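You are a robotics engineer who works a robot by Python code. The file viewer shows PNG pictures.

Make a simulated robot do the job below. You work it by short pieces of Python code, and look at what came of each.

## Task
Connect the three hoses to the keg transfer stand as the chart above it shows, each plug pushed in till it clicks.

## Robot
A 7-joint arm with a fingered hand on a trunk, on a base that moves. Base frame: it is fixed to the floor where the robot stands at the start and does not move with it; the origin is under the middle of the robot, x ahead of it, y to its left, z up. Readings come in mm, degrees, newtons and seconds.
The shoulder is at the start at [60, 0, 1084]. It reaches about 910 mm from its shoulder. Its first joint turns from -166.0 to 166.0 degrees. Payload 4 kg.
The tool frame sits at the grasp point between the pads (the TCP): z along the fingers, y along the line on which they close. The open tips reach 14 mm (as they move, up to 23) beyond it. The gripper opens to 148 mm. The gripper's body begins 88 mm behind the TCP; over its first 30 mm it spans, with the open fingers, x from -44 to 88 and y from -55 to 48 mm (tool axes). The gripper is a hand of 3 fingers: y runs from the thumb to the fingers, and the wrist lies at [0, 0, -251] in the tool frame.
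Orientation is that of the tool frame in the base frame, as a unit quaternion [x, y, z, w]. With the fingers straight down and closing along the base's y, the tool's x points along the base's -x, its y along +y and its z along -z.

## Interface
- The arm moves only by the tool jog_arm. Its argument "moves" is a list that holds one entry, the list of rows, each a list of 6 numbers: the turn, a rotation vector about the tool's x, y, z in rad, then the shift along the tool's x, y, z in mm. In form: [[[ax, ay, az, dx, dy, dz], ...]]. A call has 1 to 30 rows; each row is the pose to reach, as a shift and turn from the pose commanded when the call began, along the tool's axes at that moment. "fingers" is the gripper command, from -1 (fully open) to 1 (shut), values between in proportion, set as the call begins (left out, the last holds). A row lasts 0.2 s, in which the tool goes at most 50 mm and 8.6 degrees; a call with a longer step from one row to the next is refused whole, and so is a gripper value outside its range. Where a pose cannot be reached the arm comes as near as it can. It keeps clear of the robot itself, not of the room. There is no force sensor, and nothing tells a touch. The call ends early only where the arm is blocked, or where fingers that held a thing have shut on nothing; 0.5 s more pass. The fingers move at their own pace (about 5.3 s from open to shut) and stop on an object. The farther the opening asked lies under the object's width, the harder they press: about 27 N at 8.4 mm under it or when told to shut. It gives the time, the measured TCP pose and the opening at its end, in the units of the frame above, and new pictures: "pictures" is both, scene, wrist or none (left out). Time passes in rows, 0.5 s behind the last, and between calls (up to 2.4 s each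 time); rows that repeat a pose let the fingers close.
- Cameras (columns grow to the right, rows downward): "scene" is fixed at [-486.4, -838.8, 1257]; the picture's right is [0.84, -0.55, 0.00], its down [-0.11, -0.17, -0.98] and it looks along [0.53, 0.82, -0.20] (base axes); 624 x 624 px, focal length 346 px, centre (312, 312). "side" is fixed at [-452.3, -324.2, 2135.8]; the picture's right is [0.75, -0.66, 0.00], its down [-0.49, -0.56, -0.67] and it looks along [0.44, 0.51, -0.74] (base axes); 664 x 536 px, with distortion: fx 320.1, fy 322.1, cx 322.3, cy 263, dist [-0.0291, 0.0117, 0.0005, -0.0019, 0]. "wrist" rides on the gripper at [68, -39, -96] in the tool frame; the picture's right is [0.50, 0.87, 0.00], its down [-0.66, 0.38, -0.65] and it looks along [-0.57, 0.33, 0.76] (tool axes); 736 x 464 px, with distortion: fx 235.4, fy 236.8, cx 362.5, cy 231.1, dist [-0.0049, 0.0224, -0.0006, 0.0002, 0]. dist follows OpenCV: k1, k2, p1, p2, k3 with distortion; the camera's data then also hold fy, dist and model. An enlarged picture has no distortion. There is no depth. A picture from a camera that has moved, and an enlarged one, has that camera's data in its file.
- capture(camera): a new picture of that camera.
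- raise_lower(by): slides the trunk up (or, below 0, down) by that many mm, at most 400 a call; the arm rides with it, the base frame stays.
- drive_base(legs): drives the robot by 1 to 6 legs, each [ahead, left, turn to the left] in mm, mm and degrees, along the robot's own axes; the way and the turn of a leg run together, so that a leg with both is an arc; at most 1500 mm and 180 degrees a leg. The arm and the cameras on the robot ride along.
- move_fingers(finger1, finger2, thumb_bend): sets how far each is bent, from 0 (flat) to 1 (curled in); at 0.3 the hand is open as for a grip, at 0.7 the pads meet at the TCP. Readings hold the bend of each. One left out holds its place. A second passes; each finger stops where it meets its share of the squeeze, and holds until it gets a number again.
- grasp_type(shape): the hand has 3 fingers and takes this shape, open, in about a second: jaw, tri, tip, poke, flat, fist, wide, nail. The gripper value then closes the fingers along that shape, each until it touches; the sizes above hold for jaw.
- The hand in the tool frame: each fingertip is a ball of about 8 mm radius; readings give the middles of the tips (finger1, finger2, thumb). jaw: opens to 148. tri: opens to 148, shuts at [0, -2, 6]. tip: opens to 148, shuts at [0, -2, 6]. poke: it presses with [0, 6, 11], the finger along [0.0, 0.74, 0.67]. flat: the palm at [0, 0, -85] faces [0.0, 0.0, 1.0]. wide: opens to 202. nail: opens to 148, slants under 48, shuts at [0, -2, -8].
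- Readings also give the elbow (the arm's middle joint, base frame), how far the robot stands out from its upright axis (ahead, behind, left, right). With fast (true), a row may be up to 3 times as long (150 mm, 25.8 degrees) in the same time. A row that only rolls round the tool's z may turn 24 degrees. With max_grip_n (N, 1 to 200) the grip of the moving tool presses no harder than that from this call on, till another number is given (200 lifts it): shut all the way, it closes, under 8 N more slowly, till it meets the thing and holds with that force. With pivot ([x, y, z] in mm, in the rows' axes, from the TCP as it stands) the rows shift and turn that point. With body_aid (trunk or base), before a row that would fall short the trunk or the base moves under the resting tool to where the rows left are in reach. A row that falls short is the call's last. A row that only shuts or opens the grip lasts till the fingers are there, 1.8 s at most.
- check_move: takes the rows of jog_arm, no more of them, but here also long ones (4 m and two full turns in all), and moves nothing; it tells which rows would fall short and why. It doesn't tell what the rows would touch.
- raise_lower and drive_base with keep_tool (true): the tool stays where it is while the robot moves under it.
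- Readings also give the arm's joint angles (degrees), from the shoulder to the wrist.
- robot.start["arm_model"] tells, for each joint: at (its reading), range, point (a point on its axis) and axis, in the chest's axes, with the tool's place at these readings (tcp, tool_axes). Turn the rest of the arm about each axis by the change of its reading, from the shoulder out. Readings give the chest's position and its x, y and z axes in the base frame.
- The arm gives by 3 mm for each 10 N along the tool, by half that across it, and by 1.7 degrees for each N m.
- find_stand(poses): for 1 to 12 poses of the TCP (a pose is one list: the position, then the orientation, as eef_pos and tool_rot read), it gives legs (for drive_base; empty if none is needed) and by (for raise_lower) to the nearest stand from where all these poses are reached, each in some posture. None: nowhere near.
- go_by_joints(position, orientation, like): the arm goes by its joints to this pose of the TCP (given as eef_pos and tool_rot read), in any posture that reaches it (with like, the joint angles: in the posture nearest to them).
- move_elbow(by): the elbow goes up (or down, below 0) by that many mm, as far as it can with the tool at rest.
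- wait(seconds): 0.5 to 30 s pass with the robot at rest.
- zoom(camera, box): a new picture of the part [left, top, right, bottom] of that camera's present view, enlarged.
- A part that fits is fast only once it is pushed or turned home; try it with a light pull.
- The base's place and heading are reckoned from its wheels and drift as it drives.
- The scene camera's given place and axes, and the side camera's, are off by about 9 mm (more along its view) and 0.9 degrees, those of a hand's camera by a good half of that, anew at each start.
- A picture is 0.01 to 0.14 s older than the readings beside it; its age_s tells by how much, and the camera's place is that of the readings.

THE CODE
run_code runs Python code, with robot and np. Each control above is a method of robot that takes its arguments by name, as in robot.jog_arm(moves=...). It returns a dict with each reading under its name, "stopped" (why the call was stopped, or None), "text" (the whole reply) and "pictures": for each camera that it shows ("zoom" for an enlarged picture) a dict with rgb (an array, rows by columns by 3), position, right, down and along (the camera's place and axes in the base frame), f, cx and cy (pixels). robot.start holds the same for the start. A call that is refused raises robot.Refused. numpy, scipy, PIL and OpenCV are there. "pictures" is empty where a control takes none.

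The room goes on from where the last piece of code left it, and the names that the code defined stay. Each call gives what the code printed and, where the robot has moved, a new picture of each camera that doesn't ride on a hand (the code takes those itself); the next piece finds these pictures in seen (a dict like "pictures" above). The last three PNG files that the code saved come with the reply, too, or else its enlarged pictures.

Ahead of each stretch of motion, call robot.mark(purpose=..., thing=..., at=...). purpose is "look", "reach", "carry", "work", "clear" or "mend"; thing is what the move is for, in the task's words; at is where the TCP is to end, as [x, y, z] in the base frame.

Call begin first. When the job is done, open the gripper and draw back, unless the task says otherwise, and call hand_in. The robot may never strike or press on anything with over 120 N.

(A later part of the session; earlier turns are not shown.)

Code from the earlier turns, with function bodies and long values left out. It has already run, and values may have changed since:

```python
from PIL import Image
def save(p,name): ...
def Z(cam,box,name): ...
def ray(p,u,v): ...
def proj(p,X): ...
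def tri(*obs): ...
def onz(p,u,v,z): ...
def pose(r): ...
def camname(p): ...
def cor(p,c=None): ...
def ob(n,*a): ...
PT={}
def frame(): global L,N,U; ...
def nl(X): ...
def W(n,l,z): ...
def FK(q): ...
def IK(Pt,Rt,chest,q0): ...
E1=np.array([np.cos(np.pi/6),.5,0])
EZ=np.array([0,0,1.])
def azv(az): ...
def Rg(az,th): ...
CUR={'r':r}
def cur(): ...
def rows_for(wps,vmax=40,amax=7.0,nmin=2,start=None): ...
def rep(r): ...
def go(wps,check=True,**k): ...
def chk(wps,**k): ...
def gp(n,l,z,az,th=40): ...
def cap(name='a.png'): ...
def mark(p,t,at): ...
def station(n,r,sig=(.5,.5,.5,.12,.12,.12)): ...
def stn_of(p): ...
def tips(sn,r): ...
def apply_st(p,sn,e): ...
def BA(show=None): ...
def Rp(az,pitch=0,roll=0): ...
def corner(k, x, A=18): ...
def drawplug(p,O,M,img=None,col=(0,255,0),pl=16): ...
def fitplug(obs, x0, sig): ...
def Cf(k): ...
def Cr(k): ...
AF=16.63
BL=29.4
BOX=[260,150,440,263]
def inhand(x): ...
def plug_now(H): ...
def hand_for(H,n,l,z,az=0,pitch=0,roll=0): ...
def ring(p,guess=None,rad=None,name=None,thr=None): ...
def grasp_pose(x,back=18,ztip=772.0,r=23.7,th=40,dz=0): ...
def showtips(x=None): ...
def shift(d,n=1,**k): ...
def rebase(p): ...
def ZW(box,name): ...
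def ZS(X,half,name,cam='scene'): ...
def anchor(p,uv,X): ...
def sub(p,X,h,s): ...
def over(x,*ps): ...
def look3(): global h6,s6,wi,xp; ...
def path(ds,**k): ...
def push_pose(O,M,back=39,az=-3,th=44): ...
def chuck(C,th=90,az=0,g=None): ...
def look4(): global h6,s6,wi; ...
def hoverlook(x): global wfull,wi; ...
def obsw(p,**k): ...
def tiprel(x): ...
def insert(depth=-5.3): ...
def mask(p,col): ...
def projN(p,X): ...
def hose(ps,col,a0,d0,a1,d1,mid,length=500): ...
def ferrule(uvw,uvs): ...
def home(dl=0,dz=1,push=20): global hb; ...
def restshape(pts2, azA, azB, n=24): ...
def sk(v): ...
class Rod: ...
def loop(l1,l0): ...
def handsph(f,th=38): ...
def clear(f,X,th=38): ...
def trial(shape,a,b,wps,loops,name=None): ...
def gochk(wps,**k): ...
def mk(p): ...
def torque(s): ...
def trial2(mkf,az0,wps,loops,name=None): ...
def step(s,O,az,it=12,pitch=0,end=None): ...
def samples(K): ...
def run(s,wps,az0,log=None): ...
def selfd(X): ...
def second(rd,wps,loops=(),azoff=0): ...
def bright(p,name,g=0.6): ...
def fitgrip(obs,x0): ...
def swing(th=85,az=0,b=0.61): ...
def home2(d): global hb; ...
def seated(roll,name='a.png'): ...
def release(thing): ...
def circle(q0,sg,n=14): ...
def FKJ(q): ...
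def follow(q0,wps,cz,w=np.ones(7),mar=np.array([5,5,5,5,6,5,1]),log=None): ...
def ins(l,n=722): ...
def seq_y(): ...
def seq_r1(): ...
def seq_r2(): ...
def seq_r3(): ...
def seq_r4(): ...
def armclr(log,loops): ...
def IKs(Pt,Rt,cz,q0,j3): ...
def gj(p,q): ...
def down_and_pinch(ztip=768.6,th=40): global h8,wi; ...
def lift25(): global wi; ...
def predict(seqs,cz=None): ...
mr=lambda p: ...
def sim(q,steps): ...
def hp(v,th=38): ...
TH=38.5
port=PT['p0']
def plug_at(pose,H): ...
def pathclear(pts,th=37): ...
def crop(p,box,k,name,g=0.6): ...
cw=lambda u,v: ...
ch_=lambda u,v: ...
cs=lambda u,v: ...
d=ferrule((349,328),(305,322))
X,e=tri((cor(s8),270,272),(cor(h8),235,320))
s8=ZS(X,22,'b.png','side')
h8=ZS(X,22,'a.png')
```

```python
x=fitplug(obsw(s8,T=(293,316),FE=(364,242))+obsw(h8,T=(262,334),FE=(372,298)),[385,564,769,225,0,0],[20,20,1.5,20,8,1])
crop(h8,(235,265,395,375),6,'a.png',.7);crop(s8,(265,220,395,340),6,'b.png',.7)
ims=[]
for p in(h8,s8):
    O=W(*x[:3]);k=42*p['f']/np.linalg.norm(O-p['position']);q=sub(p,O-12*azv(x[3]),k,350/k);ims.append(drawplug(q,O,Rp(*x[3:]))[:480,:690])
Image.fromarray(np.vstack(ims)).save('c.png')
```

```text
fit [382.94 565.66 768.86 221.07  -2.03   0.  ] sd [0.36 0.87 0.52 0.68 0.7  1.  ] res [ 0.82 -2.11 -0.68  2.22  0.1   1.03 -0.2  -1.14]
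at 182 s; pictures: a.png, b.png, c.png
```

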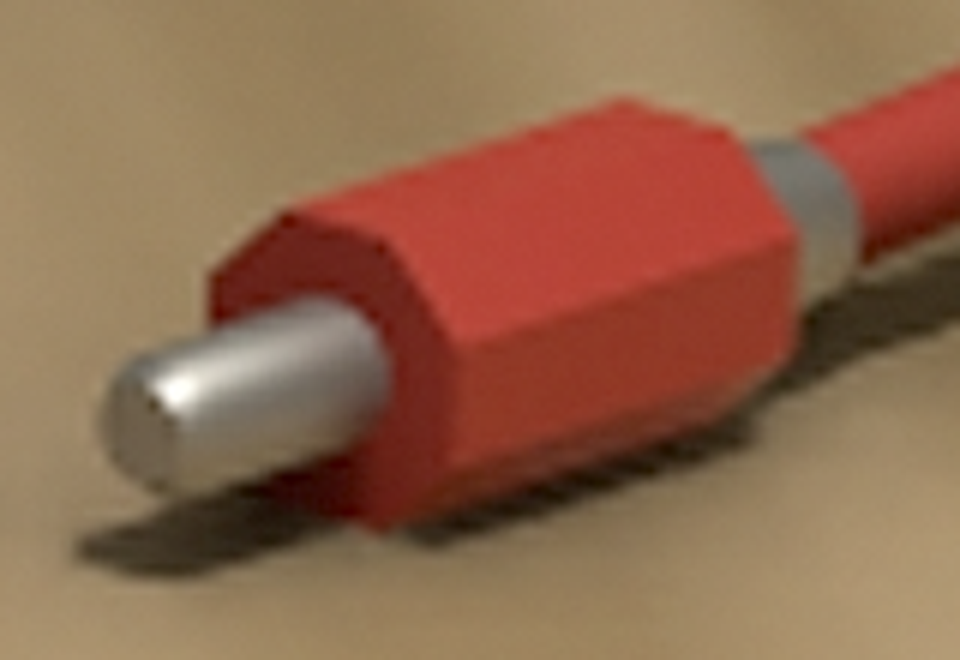

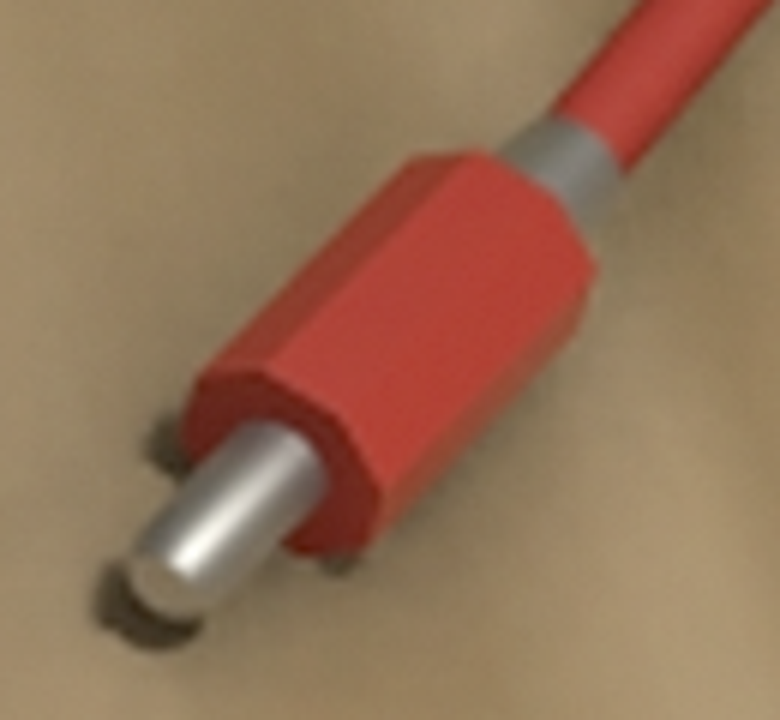

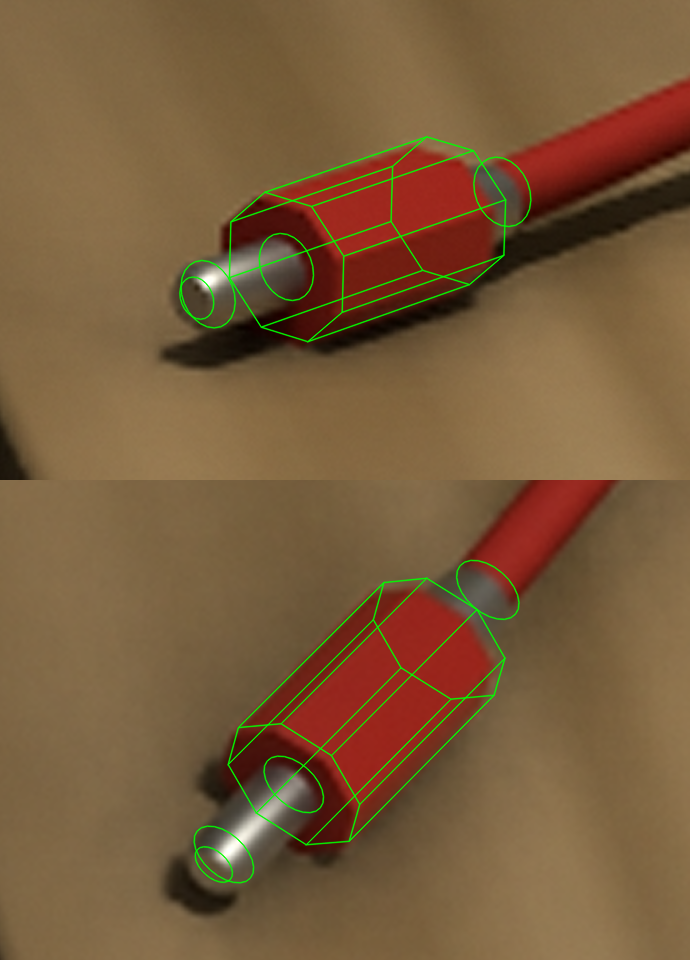

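```python
x=np.array([382.2,564.8,769,221,-1,0]);xA=x.copy()
print(TH, nl(PT['p1']))
TH=38
reach_=[chuck(W(675,780,1030),72), gp(560,765,1010,50,46), gp(450,690,930,135,38), gp(405,600,850,205,38), grasp_pose(x,ztip=768.8,r=22.5,dz=17,th=TH)]
print(len(rows_for(reach_)))
print(pathclear([[560,765,1000,50],[440,700,920,135],[390,592,840,205],[382,565,786,221],[382,565,769,221]],38))
p1=nl(PT['p1']);Hs=(lambda g:(g[1].T@(W(*x[:3])-g[0]),g[1].T@Rp(x[3],2,0)))(grasp_pose(x,ztip=768.8,r=22.5,th=TH))
cp=[(400,610,890,185),(450,690,985,95),(590,690,1000,14),(668,678,989,0),(p1[0]-25,p1[1],p1[2]+1,0)]
print(pathclear([[382,565,794,221]]+cp,37))
carry_=[hand_for(Hs,*p,0,0) for p in cp];print(len(rows_for(carry_,vmax=30,start=reach_[-1])))
C1=PT['p1']-47*N-1.5*U+0.5*L
q=np.array(CUR['r']['joint angles'])
for cz in(1017,):
    sim(q,[(reach_,cz),([grasp_pose(x,ztip=768.8,r=22.5,th=TH)],cz),(carry_,cz),([hand_for(Hs,p1[0]-5,p1[1],p1[2],0,.7,0)],cz),([chuck(C1+1.5*U,60,-3,6*EZ-5*E1),chuck(C1,85,-3)],cz),([chuck(C1+19*N,85,-3)],cz)])
```

```text
38.5 [744.93 678.36 986.05]
40
[[127, 109, 94, 73, 62], [62, 45, 33, 30, 34], [34, 29, 26, 25, 26], [26, 26, 27, 28, 30]]
[[27, 29, 30, 27, 27], [27, 41, 57, 71, 85], [85, 76, 75, 80, 91], [91, 88, 86, 76, 66], [66, 59, 49, 42, 36]]
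40
  zmin 1006 n 102..318 J4min 90 J6min -6 maxstep 11 err 0 [  -5.   45.   -7.   99.    1.   75. -127.] [ 318.  561. 1232.]
  zmin 1222 n 321..324 J4min 99 J6min 73 maxstep 1 err 0 [  -5.   47.   -7.   99.    1.   73. -127.] [ 324.  566. 1222.]
  zmin 1223 n 157..323 J4min 78 J6min 23 maxstep 5 err 0 [-16.  35. -31.  78.  -2.  39.  93.] [ 267.  554. 1274.]
  zmin 1263 n 274..281 J4min 74 J6min 39 maxstep 2 err 0 [-14.  38. -30.  74.  -1.  39.  91.] [ 281.  557. 1263.]
  zmin 1045 n 121..277 J4min 76 J6min -10 maxstep 4 err 0 [-59.  85. -84. 109.   8. -10. 138.] [ 121.  728. 1045.]
  zmin 1044 n 132..140 J4min 106 J6min -10 maxstep 2 err 0 [-56.  85. -84. 106.   8. -10. 138.] [ 140.  727. 1044.]
at 182 s; pictures: none, as the robot has not moved
```

```python
hov=grasp_pose(x,ztip=768.8,r=22.5,dz=17,th=TH)
V={'a':[[chuck(W(675,780,1030),72), gp(600,775,1025,15,45), gp(480,730,970,90,34)],[gp(425,650,890,165,36),gp(400,590,835,210,38),hov]],
   'b':[[chuck(W(675,780,1030),70,-2), gp(610,770,1030,15,42), gp(490,720,975,95,32)],[gp(425,650,890,165,35),gp(400,590,835,210,38),hov]],
   'c':[[chuck(W(675,780,1030),72), gp(590,770,1025,30,44), gp(470,720,960,105,34)],[gp(420,640,885,170,36),gp(400,590,835,210,38),hov]]}
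for k,v in V.items():
    print(k,len(rows_for(v[0])),len(rows_for(v[1],start=v[0][-1])))
    sim(q,[(v[0],1017),(v[1],1017),(carry_,1017),([hand_for(Hs,p1[0]-5,p1[1],p1[2],0,.7,0)],1017),([chuck(C1+1.5*U,60,-3,6*EZ-5*E1),chuck(C1,85,-3)],1017)])
```

```text
a 20 22
  zmin 1007 n 102..181 J4min 93 J6min 8 maxstep 4 err 0 [-43.  28. -64. 108.  66.  65. -42.] [ 181.  552. 1308.]
  zmin 1207 n 182..275 J4min 93 J6min 66 maxstep 2 err 0 [ -26.   51.  -37.   99.   20.   78. -145.] [ 267.  629. 1207.]
  zmin 1183 n 98..271 J4min 78 J6min 39 maxstep 3 err 0 [-38.  60. -83.  78.  61.  54.  57.] [ 234.  662. 1183.]
  zmin 1176 n 244..252 J4min 74 J6min 54 maxstep 2 err 0 [-34.  61. -82.  74.  62.  54.  57.] [ 252.  658. 1176.]
  zmin 1162 n 150..247 J4min 76 J6min -34 maxstep 11 err 0 [-48.  54. -55. 109.  60. -34.  59.] [ 178.  672. 1196.]
b 22 21
  zmin 1004 n 113..194 J4min 90 J6min 9 maxstep 3 err 0 [-40.  30. -64. 103.  64.  71. -45.] [ 194.  561. 1300.]
  zmin 1206 n 195..272 J4min 93 J6min 72 maxstep 2 err 0 [ -27.   51.  -37.   99.   20.   78. -145.] [ 266.  630. 1206.]
  zmin 1180 n 96..270 J4min 78 J6min 41 maxstep 3 err 0 [-38.  60. -84.  78.  62.  55.  56.] [ 234.  664. 1180.]
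  zmin 1173 n 244..252 J4min 74 J6min 55 maxstep 2 err 0 [-34.  62. -83.  74.  63.  55.  57.] [ 252.  660. 1173.]
  zmin 974 n 121..247 J4min 76 J6min 6 maxstep 16 err 0 [-59.  98. -94. 109. 136.  15.  20.] [121. 727. 974.]
c 22 20
  zmin 1007 n 103..206 J4min 93 J6min 8 maxstep 5 err 0 [-35.  29. -58. 104.  63.  73. -55.] [ 206.  554. 1301.]
  zmin 1209 n 207..276 J4min 93 J6min 74 maxstep 2 err 0 [ -25.   50.  -35.   99.   19.   77. -144.] [ 269.  626. 1209.]
  zmin 1192 n 104..272 J4min 78 J6min 34 maxstep 3 err 0 [-37.  58. -80.  78.  58.  52.  58.] [ 234.  656. 1192.]
  zmin 1184 n 244..252 J4min 74 J6min 52 maxstep 2 err 0 [-34.  59. -79.  74.  58.  52.  59.] [ 252.  653. 1184.]
  zmin 1175 n 153..247 J4min 76 J6min -33 maxstep 8 err 0 [-48.  55. -56. 109.  60. -33.  60.] [ 176.  674. 1193.]
at 182 s; pictures: none, as the robot has not moved
```

```python
release('red hose plug at GAS OUT')
mark('reach','free plug of the red hose',hov[0])
gochk(V['c'][0]); gochk(V['c'][1])
wi=ZW(BOX,'a.png');bright(wi,'a.png',.7); h8=ZS(W(440,590,840),45,'b.png'); s8=ZS(W(440,590,840),45,'c.png','side')
```

```text
t 183.3 stop None tcp [697.99 777.65 988.7 ] az -0.64 tilt 84.99 roll -0.05 
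 q [-58.6, 93.6, -92.4, 92.6, 77.1, 7.9, 76.5] bend [0.4, 0.62, 0.62] tips [[54.0, 31.8, 12.1], [-20.2, 10.8, 6.2], [0.3, -23.3, 6.1]] trunk 1016.9
22 every row is in reach
fingertips at the last pose, as now bent (base frame): [[828.0, 360.0, 993.0], [823.0, 292.0, 957.0], [786.0, 307.0, 957.0]]
22 rows
t 188.1 stop None tcp [469.32 724.71 968.1 ] az 104.61 tilt 34.08 roll -0.22 
 q [-35.1, 29.7, -57.6, 104.2, 63.2, 73.2, -55.4] bend [0.3, 0.62, 0.62] tips [[71.9, 41.1, 6.0], [-20.2, 10.8, 6.2], [0.3, -23.3, 6.1]] trunk 1016.8
elbow [ 205.41  553.38 1301.9 ]
20 every row is in reach
fingertips at the last pose, as now bent (base frame): [[589.0, 223.0, 844.0], [661.0, 248.0, 786.0], [664.0, 209.0, 787.0]]
20 rows
t 192.8 stop None tcp [394.63 573.54 798.  ] az -138.95 tilt 37.82 roll -0.3 
 q [-25.4, 50.1, -35.0, 99.2, 18.2, 77.1, -143.6] bend [0.3, 0.62, 0.62] tips [[71.9, 41.1, 6.0], [-20.2, 10.8, 6.2], [0.3, -23.3, 6.1]] trunk 1017.7
elbow [ 267.72  624.25 1209.6 ]
at 193 s; pictures: scene, side, a.png, b.png, c.png
```

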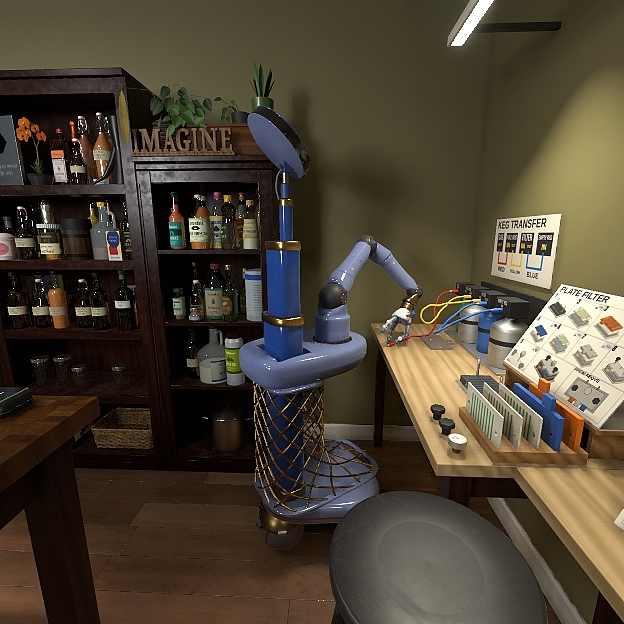

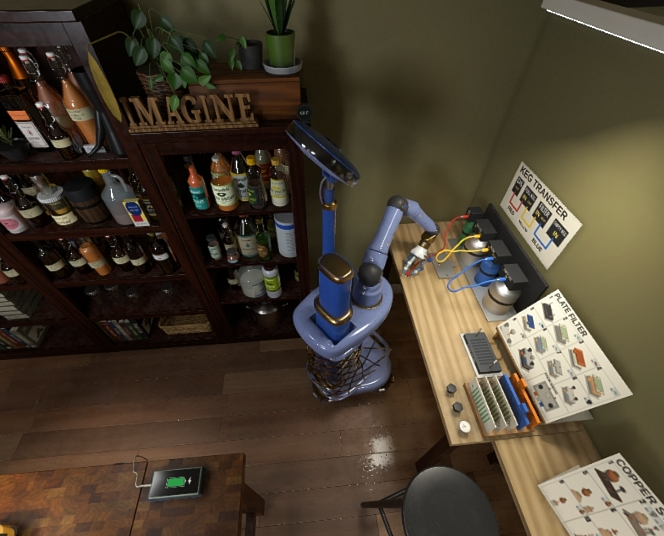

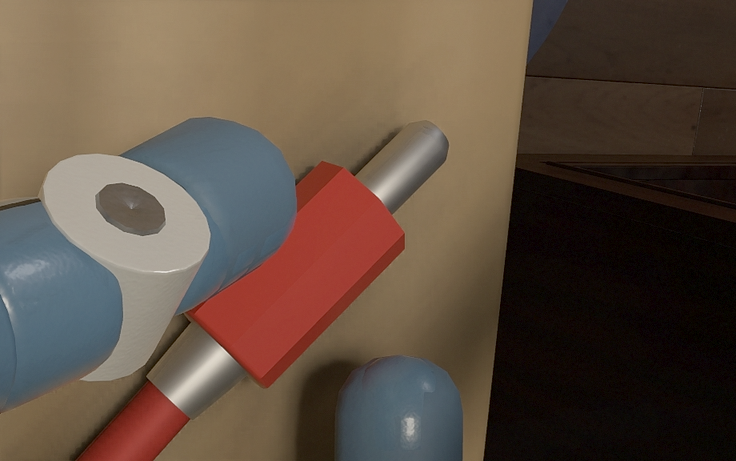

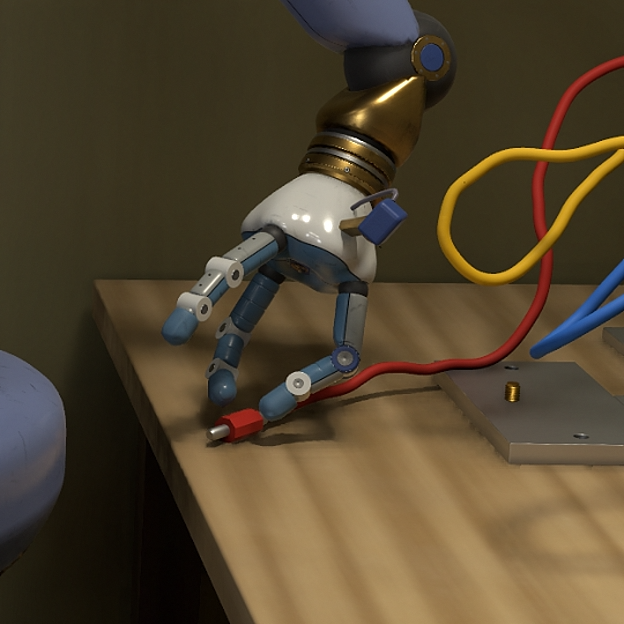

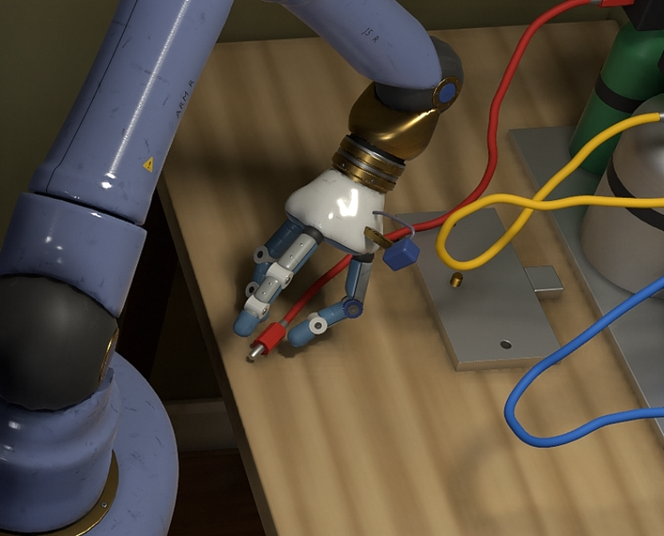

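```python
x=fitplug(obsw(wi,f2=(323,161),f1=(346,168),f0=(381,200),fm1=(405,235),fm2=(405,249),rm2=(267,389),T=(431,139),FE=(167,396)),np.r_[x[:2],769,x[3:]],[5,5,.4,5,1.5,3])
Image.fromarray(drawplug(wi,W(*x[:3]),Rp(*x[3:]))).save('a.png');tiprel(x)
```

```text
fit [382.86 566.62 768.99 221.5   -0.81   1.34] sd [0.19 0.12 0.32 0.48 0.77 1.1 ] res [ 0.04 -0.47 -0.3   0.17 -0.07 -0.4   0.26 -0.89 -0.9   0.75 -0.94 -1.    1.06  0.61  0.87  1.25]
tip fwd,left,up [-19.46 -16.75  16.32]
tip fwd,left,up [-18.82  23.02  17.05]
at 193 s; pictures: a.png
```

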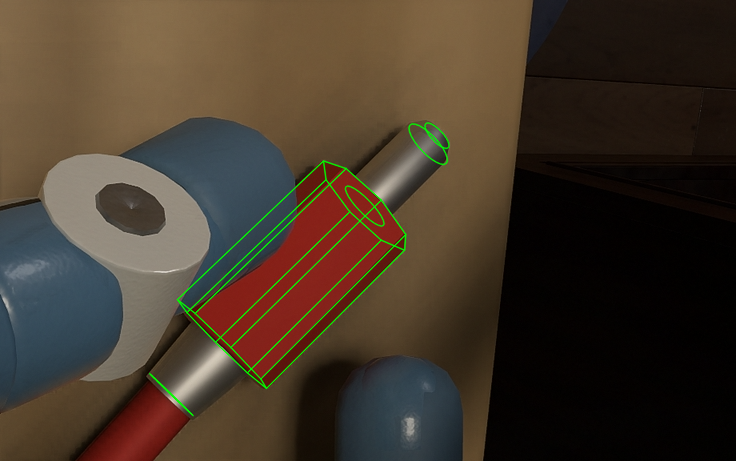

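```python
mark('reach','free plug of the red hose',grasp_pose(x,ztip=768.8,r=22.5,th=TH)[0]); down_and_pinch(768.8,TH)
```

```text
4 rows
t 193.8 stop None tcp [393.17 573.83 782.2 ] az -138.91 tilt 38.5 roll -0.12 
 q [-25.4, 52.7, -35.0, 98.4, 19.9, 76.4, -144.3] bend [0.3, 0.62, 0.62] tips [[71.9, 41.1, 6.0], [-20.2, 10.8, 6.2], [-0.2, -22.7, 5.7]] trunk 1016.6
tip fwd,left,up [-18.22 -17.97   0.53]
tip fwd,left,up [-17.88  21.04   1.36]
tip z 770.1922678866057
NOT PINCHED [-18.04   1.54   1.2 ]
at 194 s; pictures: scene, side, a.png, b.png
```

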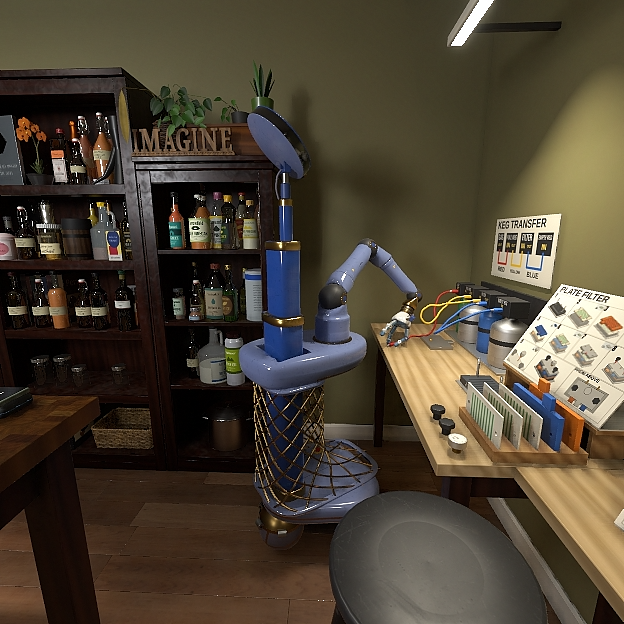

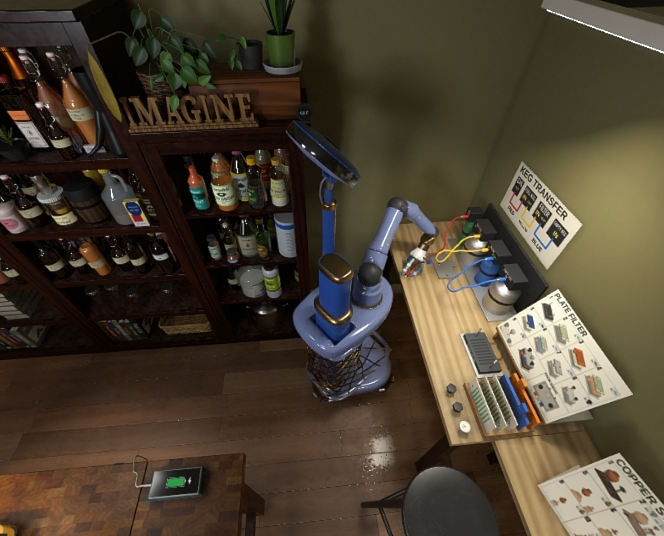

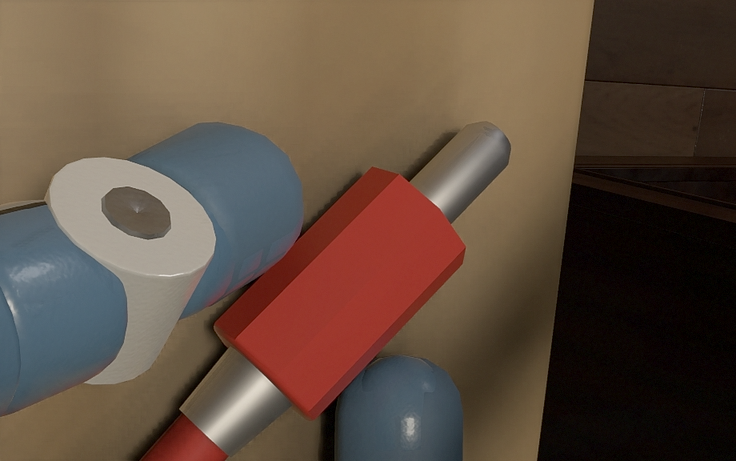

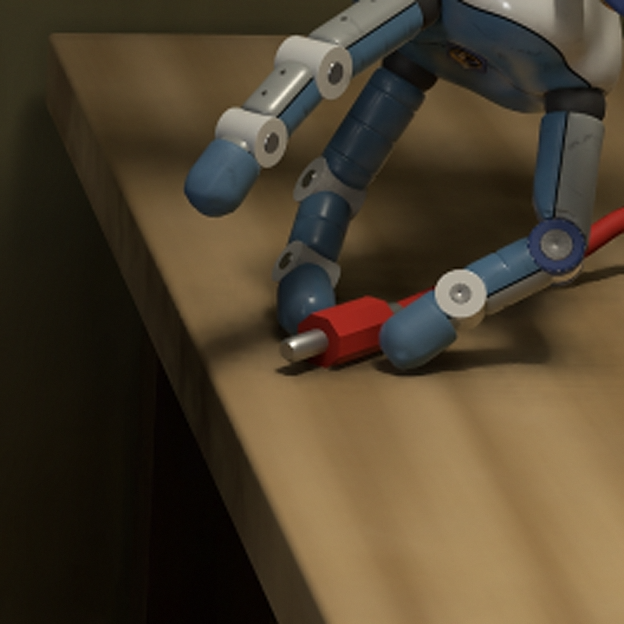

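```python
rep(robot.move_fingers(finger2=0.7,thumb_bend=0.66));tiprel(x)
wi=ZW(BOX,'b.png');bright(wi,'b.png',.7)
port=PT['p1'];pn=nl(port)
tp=np.array(CUR['r']['fingertips']);gap=np.linalg.norm(tp[1]-tp[2]);print('gap',gap)
if 25<gap<34:
    mark('carry','red hose plug to FULL KEG IN',carry_[-1][0]); lift25()
    tp=np.array(CUR['r']['fingertips']);print('gap',np.linalg.norm(tp[1]-tp[2]))
    h8=ZS(W(x[0],x[1],800),22,'c.png')
```

```text
t 195.1 stop None tcp [393.44 575.15 780.9 ] az -138.81 tilt 38.26 roll -0.14 
 q [-25.4, 52.7, -34.9, 98.4, 19.9, 76.3, -144.3] bend [0.3, 0.66, 0.61] tips [[71.9, 41.1, 6.0], [-11.3, 7.4, 9.3], [0.7, -18.9, 3.1]] trunk 1016.6
tip fwd,left,up [-12.65 -11.41   0.63]
tip fwd,left,up [-18.6   17.37   3.77]
gap 29.565689574234522
t 196.1 stop None tcp [392.3  575.18 805.7 ] az -138.92 tilt 38.15 roll -0.06 
 q [-26.0, 49.4, -35.6, 99.0, 18.2, 78.4, -143.6] bend [0.3, 0.66, 0.61] tips [[71.9, 41.1, 6.0], [-11.3, 7.4, 9.3], [0.7, -18.9, 3.1]] trunk 1016.6
gap 29.565689574234522
at 196 s; pictures: scene, side, b.png, a.png, c.png
```

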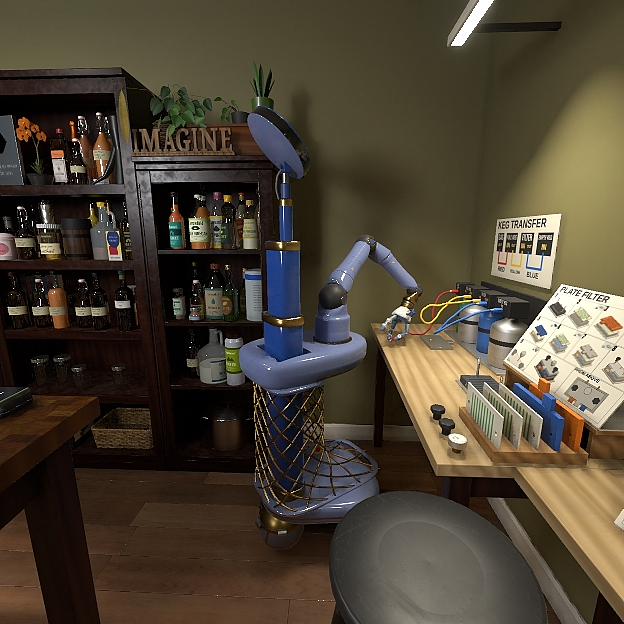

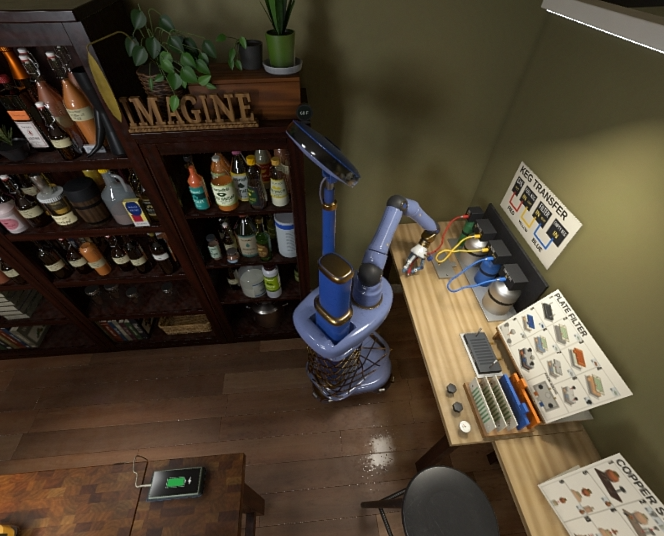

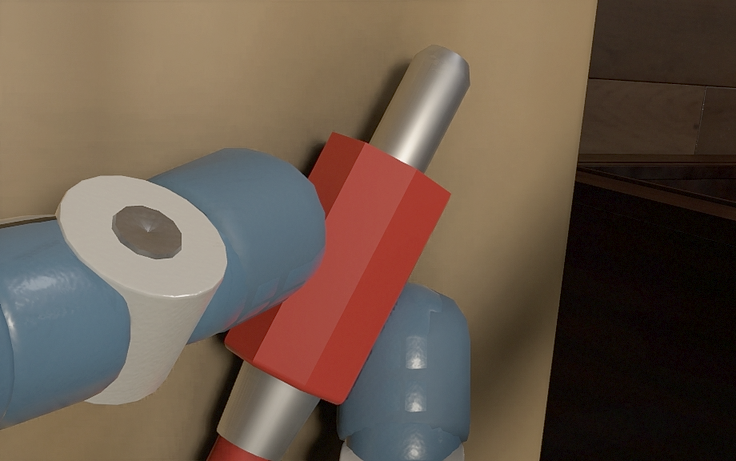

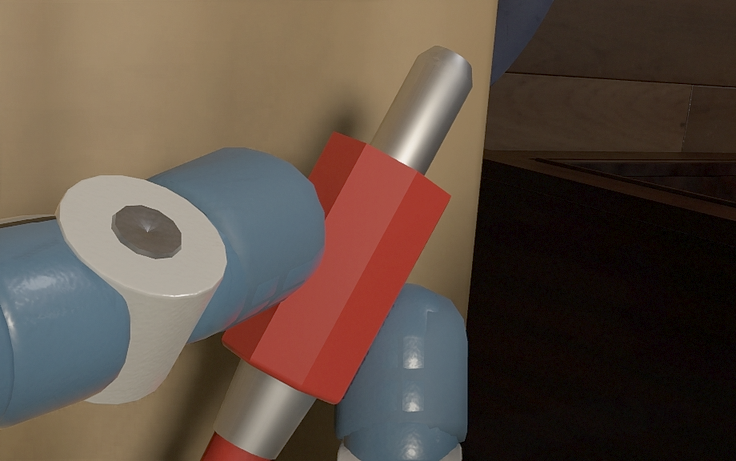

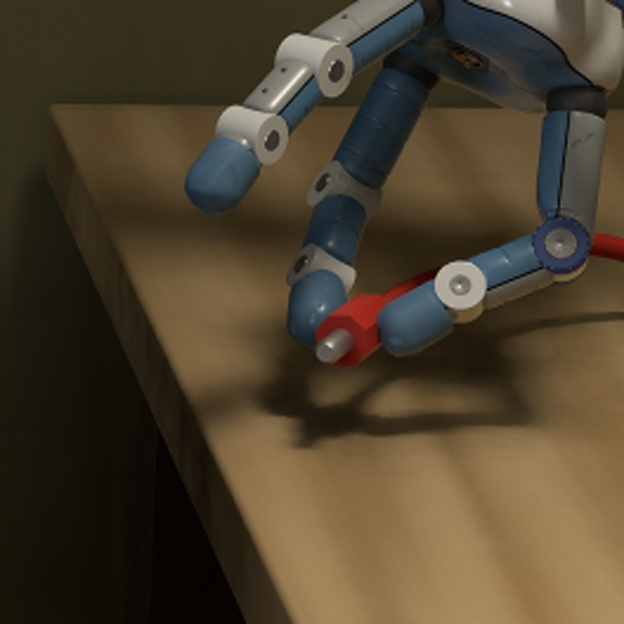

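```python
x0=np.r_[x[0]+3,x[1]-3,x[2]+25,x[3]+15,0,18]
O,M=W(*x0[:3]),Rp(*x0[3:])
for i in range(-3,4): print(i,proj(cor(wi),O+M@Cf(i)),proj(cor(wi),O+M@Cr(i)))
crop(wi,(190,30,490,461),2,'a.png',.7)
```

```text
-3 [404.81 214.66] [292.26 392.79]
-2 [440.24 232.11] [324.64 415.83]
-1 [450.57 229.68] [328.71 423.52]
0 [426.05 206.12] [298.04 409.02]
1 [379.23 174.92] [249.35 379.57]
2 [341.81 157.38] [215.77 355.1 ]
3 [336.99 163.68] [217.65 350.89]
at 196 s; pictures: a.png
```

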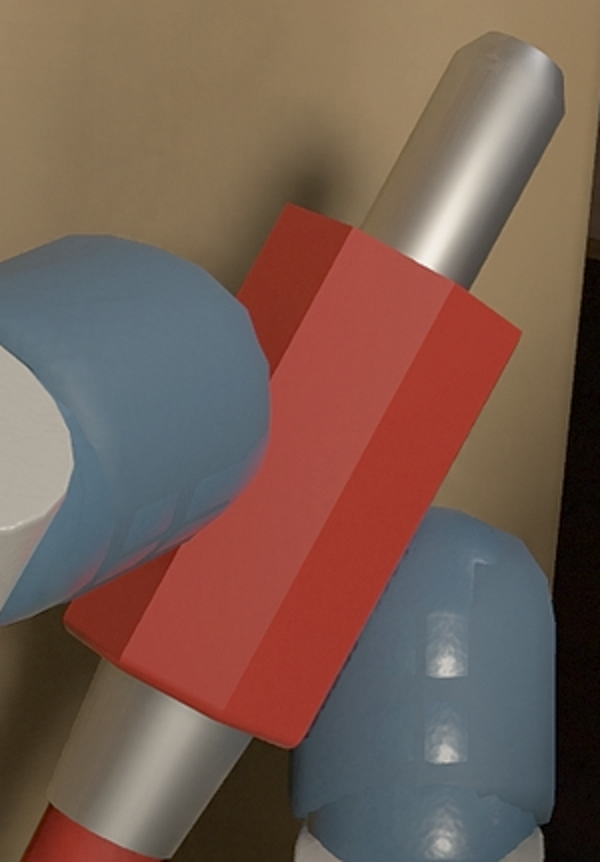

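```python
cw=lambda u,v:(190+(u-.5)/2,30+(v-.5)/2)
x=fitgrip(obsw(wi,f2=cw(289,202),f1=cw(354,226),f0=cw(455,283),fm1=cw(522,332),rm1=cw(299,742),r0=cw(223,711),r1=cw(121,656),r2=cw(65,617),T=cw(515,70),FE=cw(110,835)),x0)
Image.fromarray(drawplug(wi,W(*x[:3]),Rp(*x[3:]))).save('a.png')
Image.fromarray(drawplug(h8,W(*x[:3]),Rp(*x[3:]))).save('b.png');print(AF,BL)
```

```text
grip fit [386.92 559.78 795.14 240.36  -1.48   8.73] res [-0.66  0.81  0.22 -0.89  0.48 -2.1   0.41 -1.    0.56  2.    0.09  0.71 -0.12  0.94 -1.01  1.35  0.2   1.28 -0.5  -3.26  0.42]
 tip in plug frame [-19.09 -14.61   1.21]
 tip in plug frame [-15.36  14.69   0.05]
16.63 29.4
at 196 s; pictures: a.png, b.png
```

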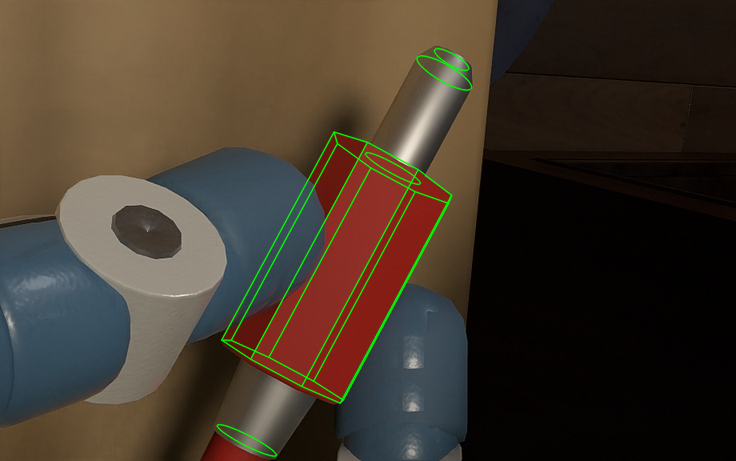

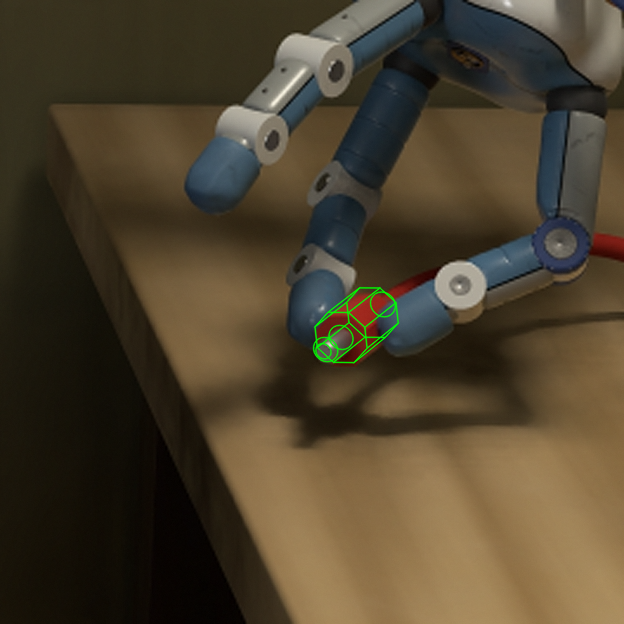

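```python
H=inhand(x)
rep(robot.move_fingers(thumb_bend=0.65));tp=np.array(CUR['r']['fingertips']);print('gap',np.linalg.norm(tp[1]-tp[2]))
wi=ZW(BOX,'a.png');bright(wi,'a.png',.7);crop(wi,(150,20,520,461),2,'b.png',.7)
```

```text
t 197.2 stop None tcp [392.16 575.2  805.2 ] az -138.76 tilt 38.28 roll -0.03 
 q [-25.9, 49.5, -35.6, 98.9, 18.3, 78.5, -143.6] bend [0.3, 0.63, 0.68] tips [[71.9, 41.1, 6.0], [-14.4, 10.6, 11.0], [0.1, -13.9, 6.7]] trunk 1016.6
gap 28.792186440074328
at 197 s; pictures: scene, side, a.png, b.png
```

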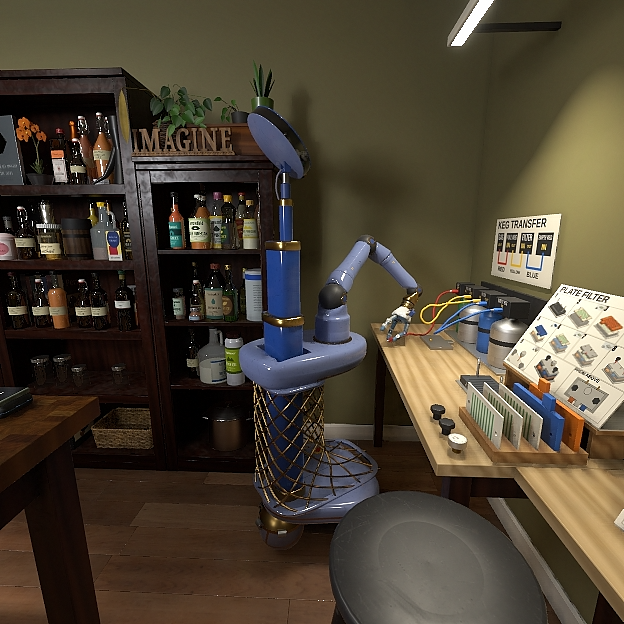

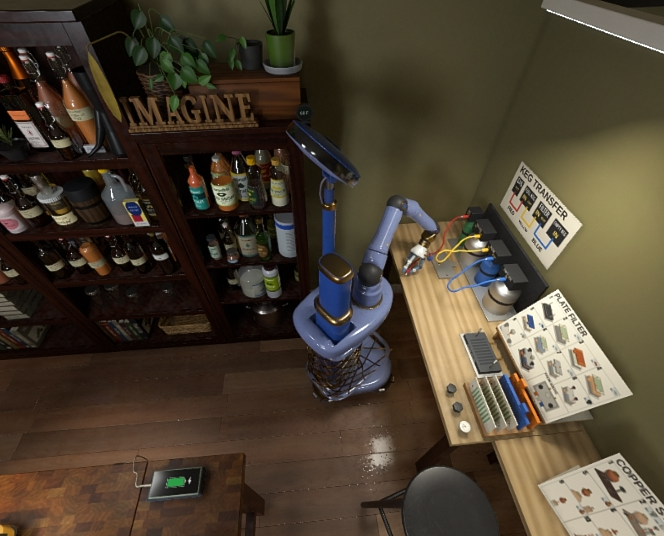

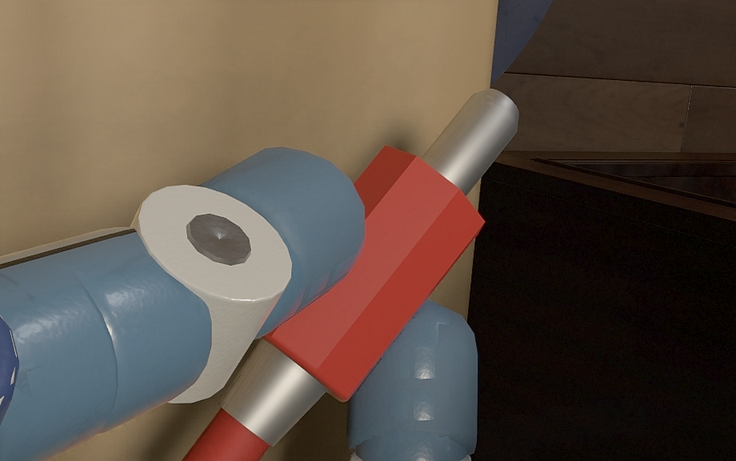

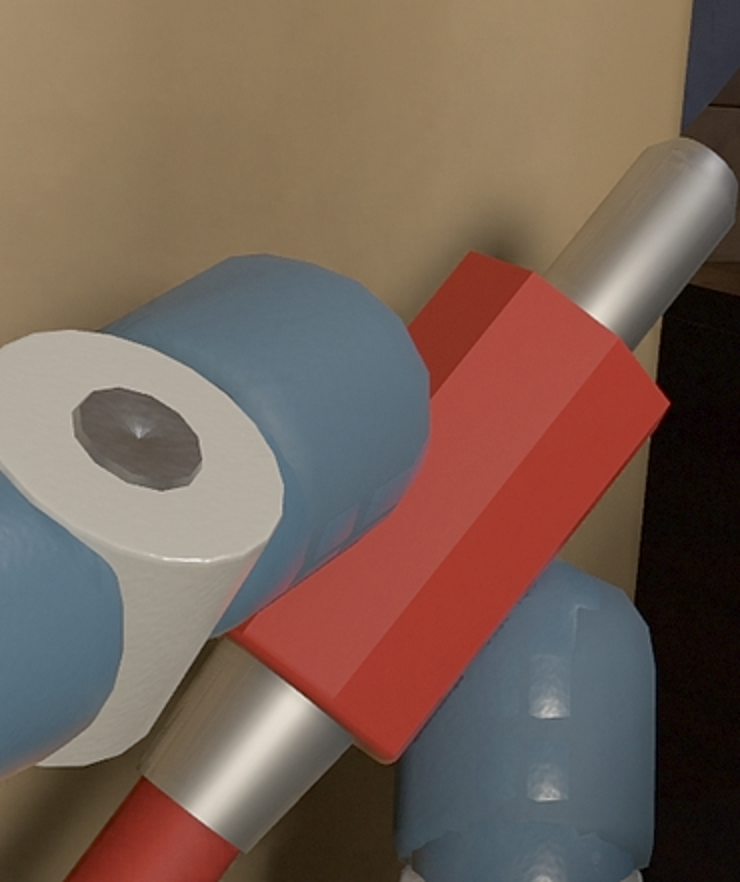

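```python
cw=lambda u,v:(150+(u-.5)/2,20+(v-.5)/2)
x=fitgrip(obsw(wi,f2=cw(472,250),f1=cw(532,271),f0=cw(620,336),fm1=cw(671,403),rm1=cw(398,757),r0=cw(335,697),r1=cw(243,627),T=cw(697,177),FE=cw(194,815)),plug_now(H))
Image.fromarray(drawplug(wi,W(*x[:3]),Rp(*x[3:]))).save('a.png');H=inhand(x);ro=x[5]
e_=hand_for(H,pn[0]-5.3,pn[1],pn[2],0,0.7,ro);print('finger1',nl(e_[0]+e_[1]@np.array([71,41,6.7])))
h8=ZS(W(560,680,880),60,'b.png');s8=ZS(W(560,680,880),55,'c.png','side')
```

```text
grip fit [ 378.67  563.26  792.34 -132.07   -2.31    5.18] res [-0.51  1.07  0.83 -0.43 -0.01 -0.82  0.23 -0.75 -0.23 -1.04 -0.86  0.78  0.6   1.73 -0.12  0.98  0.32 -1.29 -0.38]
 tip in plug frame [-18.6  -14.42   0.32]
 tip in plug frame [-17.85  14.34   1.34]
finger1 [ 786.63  672.39 1047.  ]
at 197 s; pictures: a.png, b.png, c.png
```

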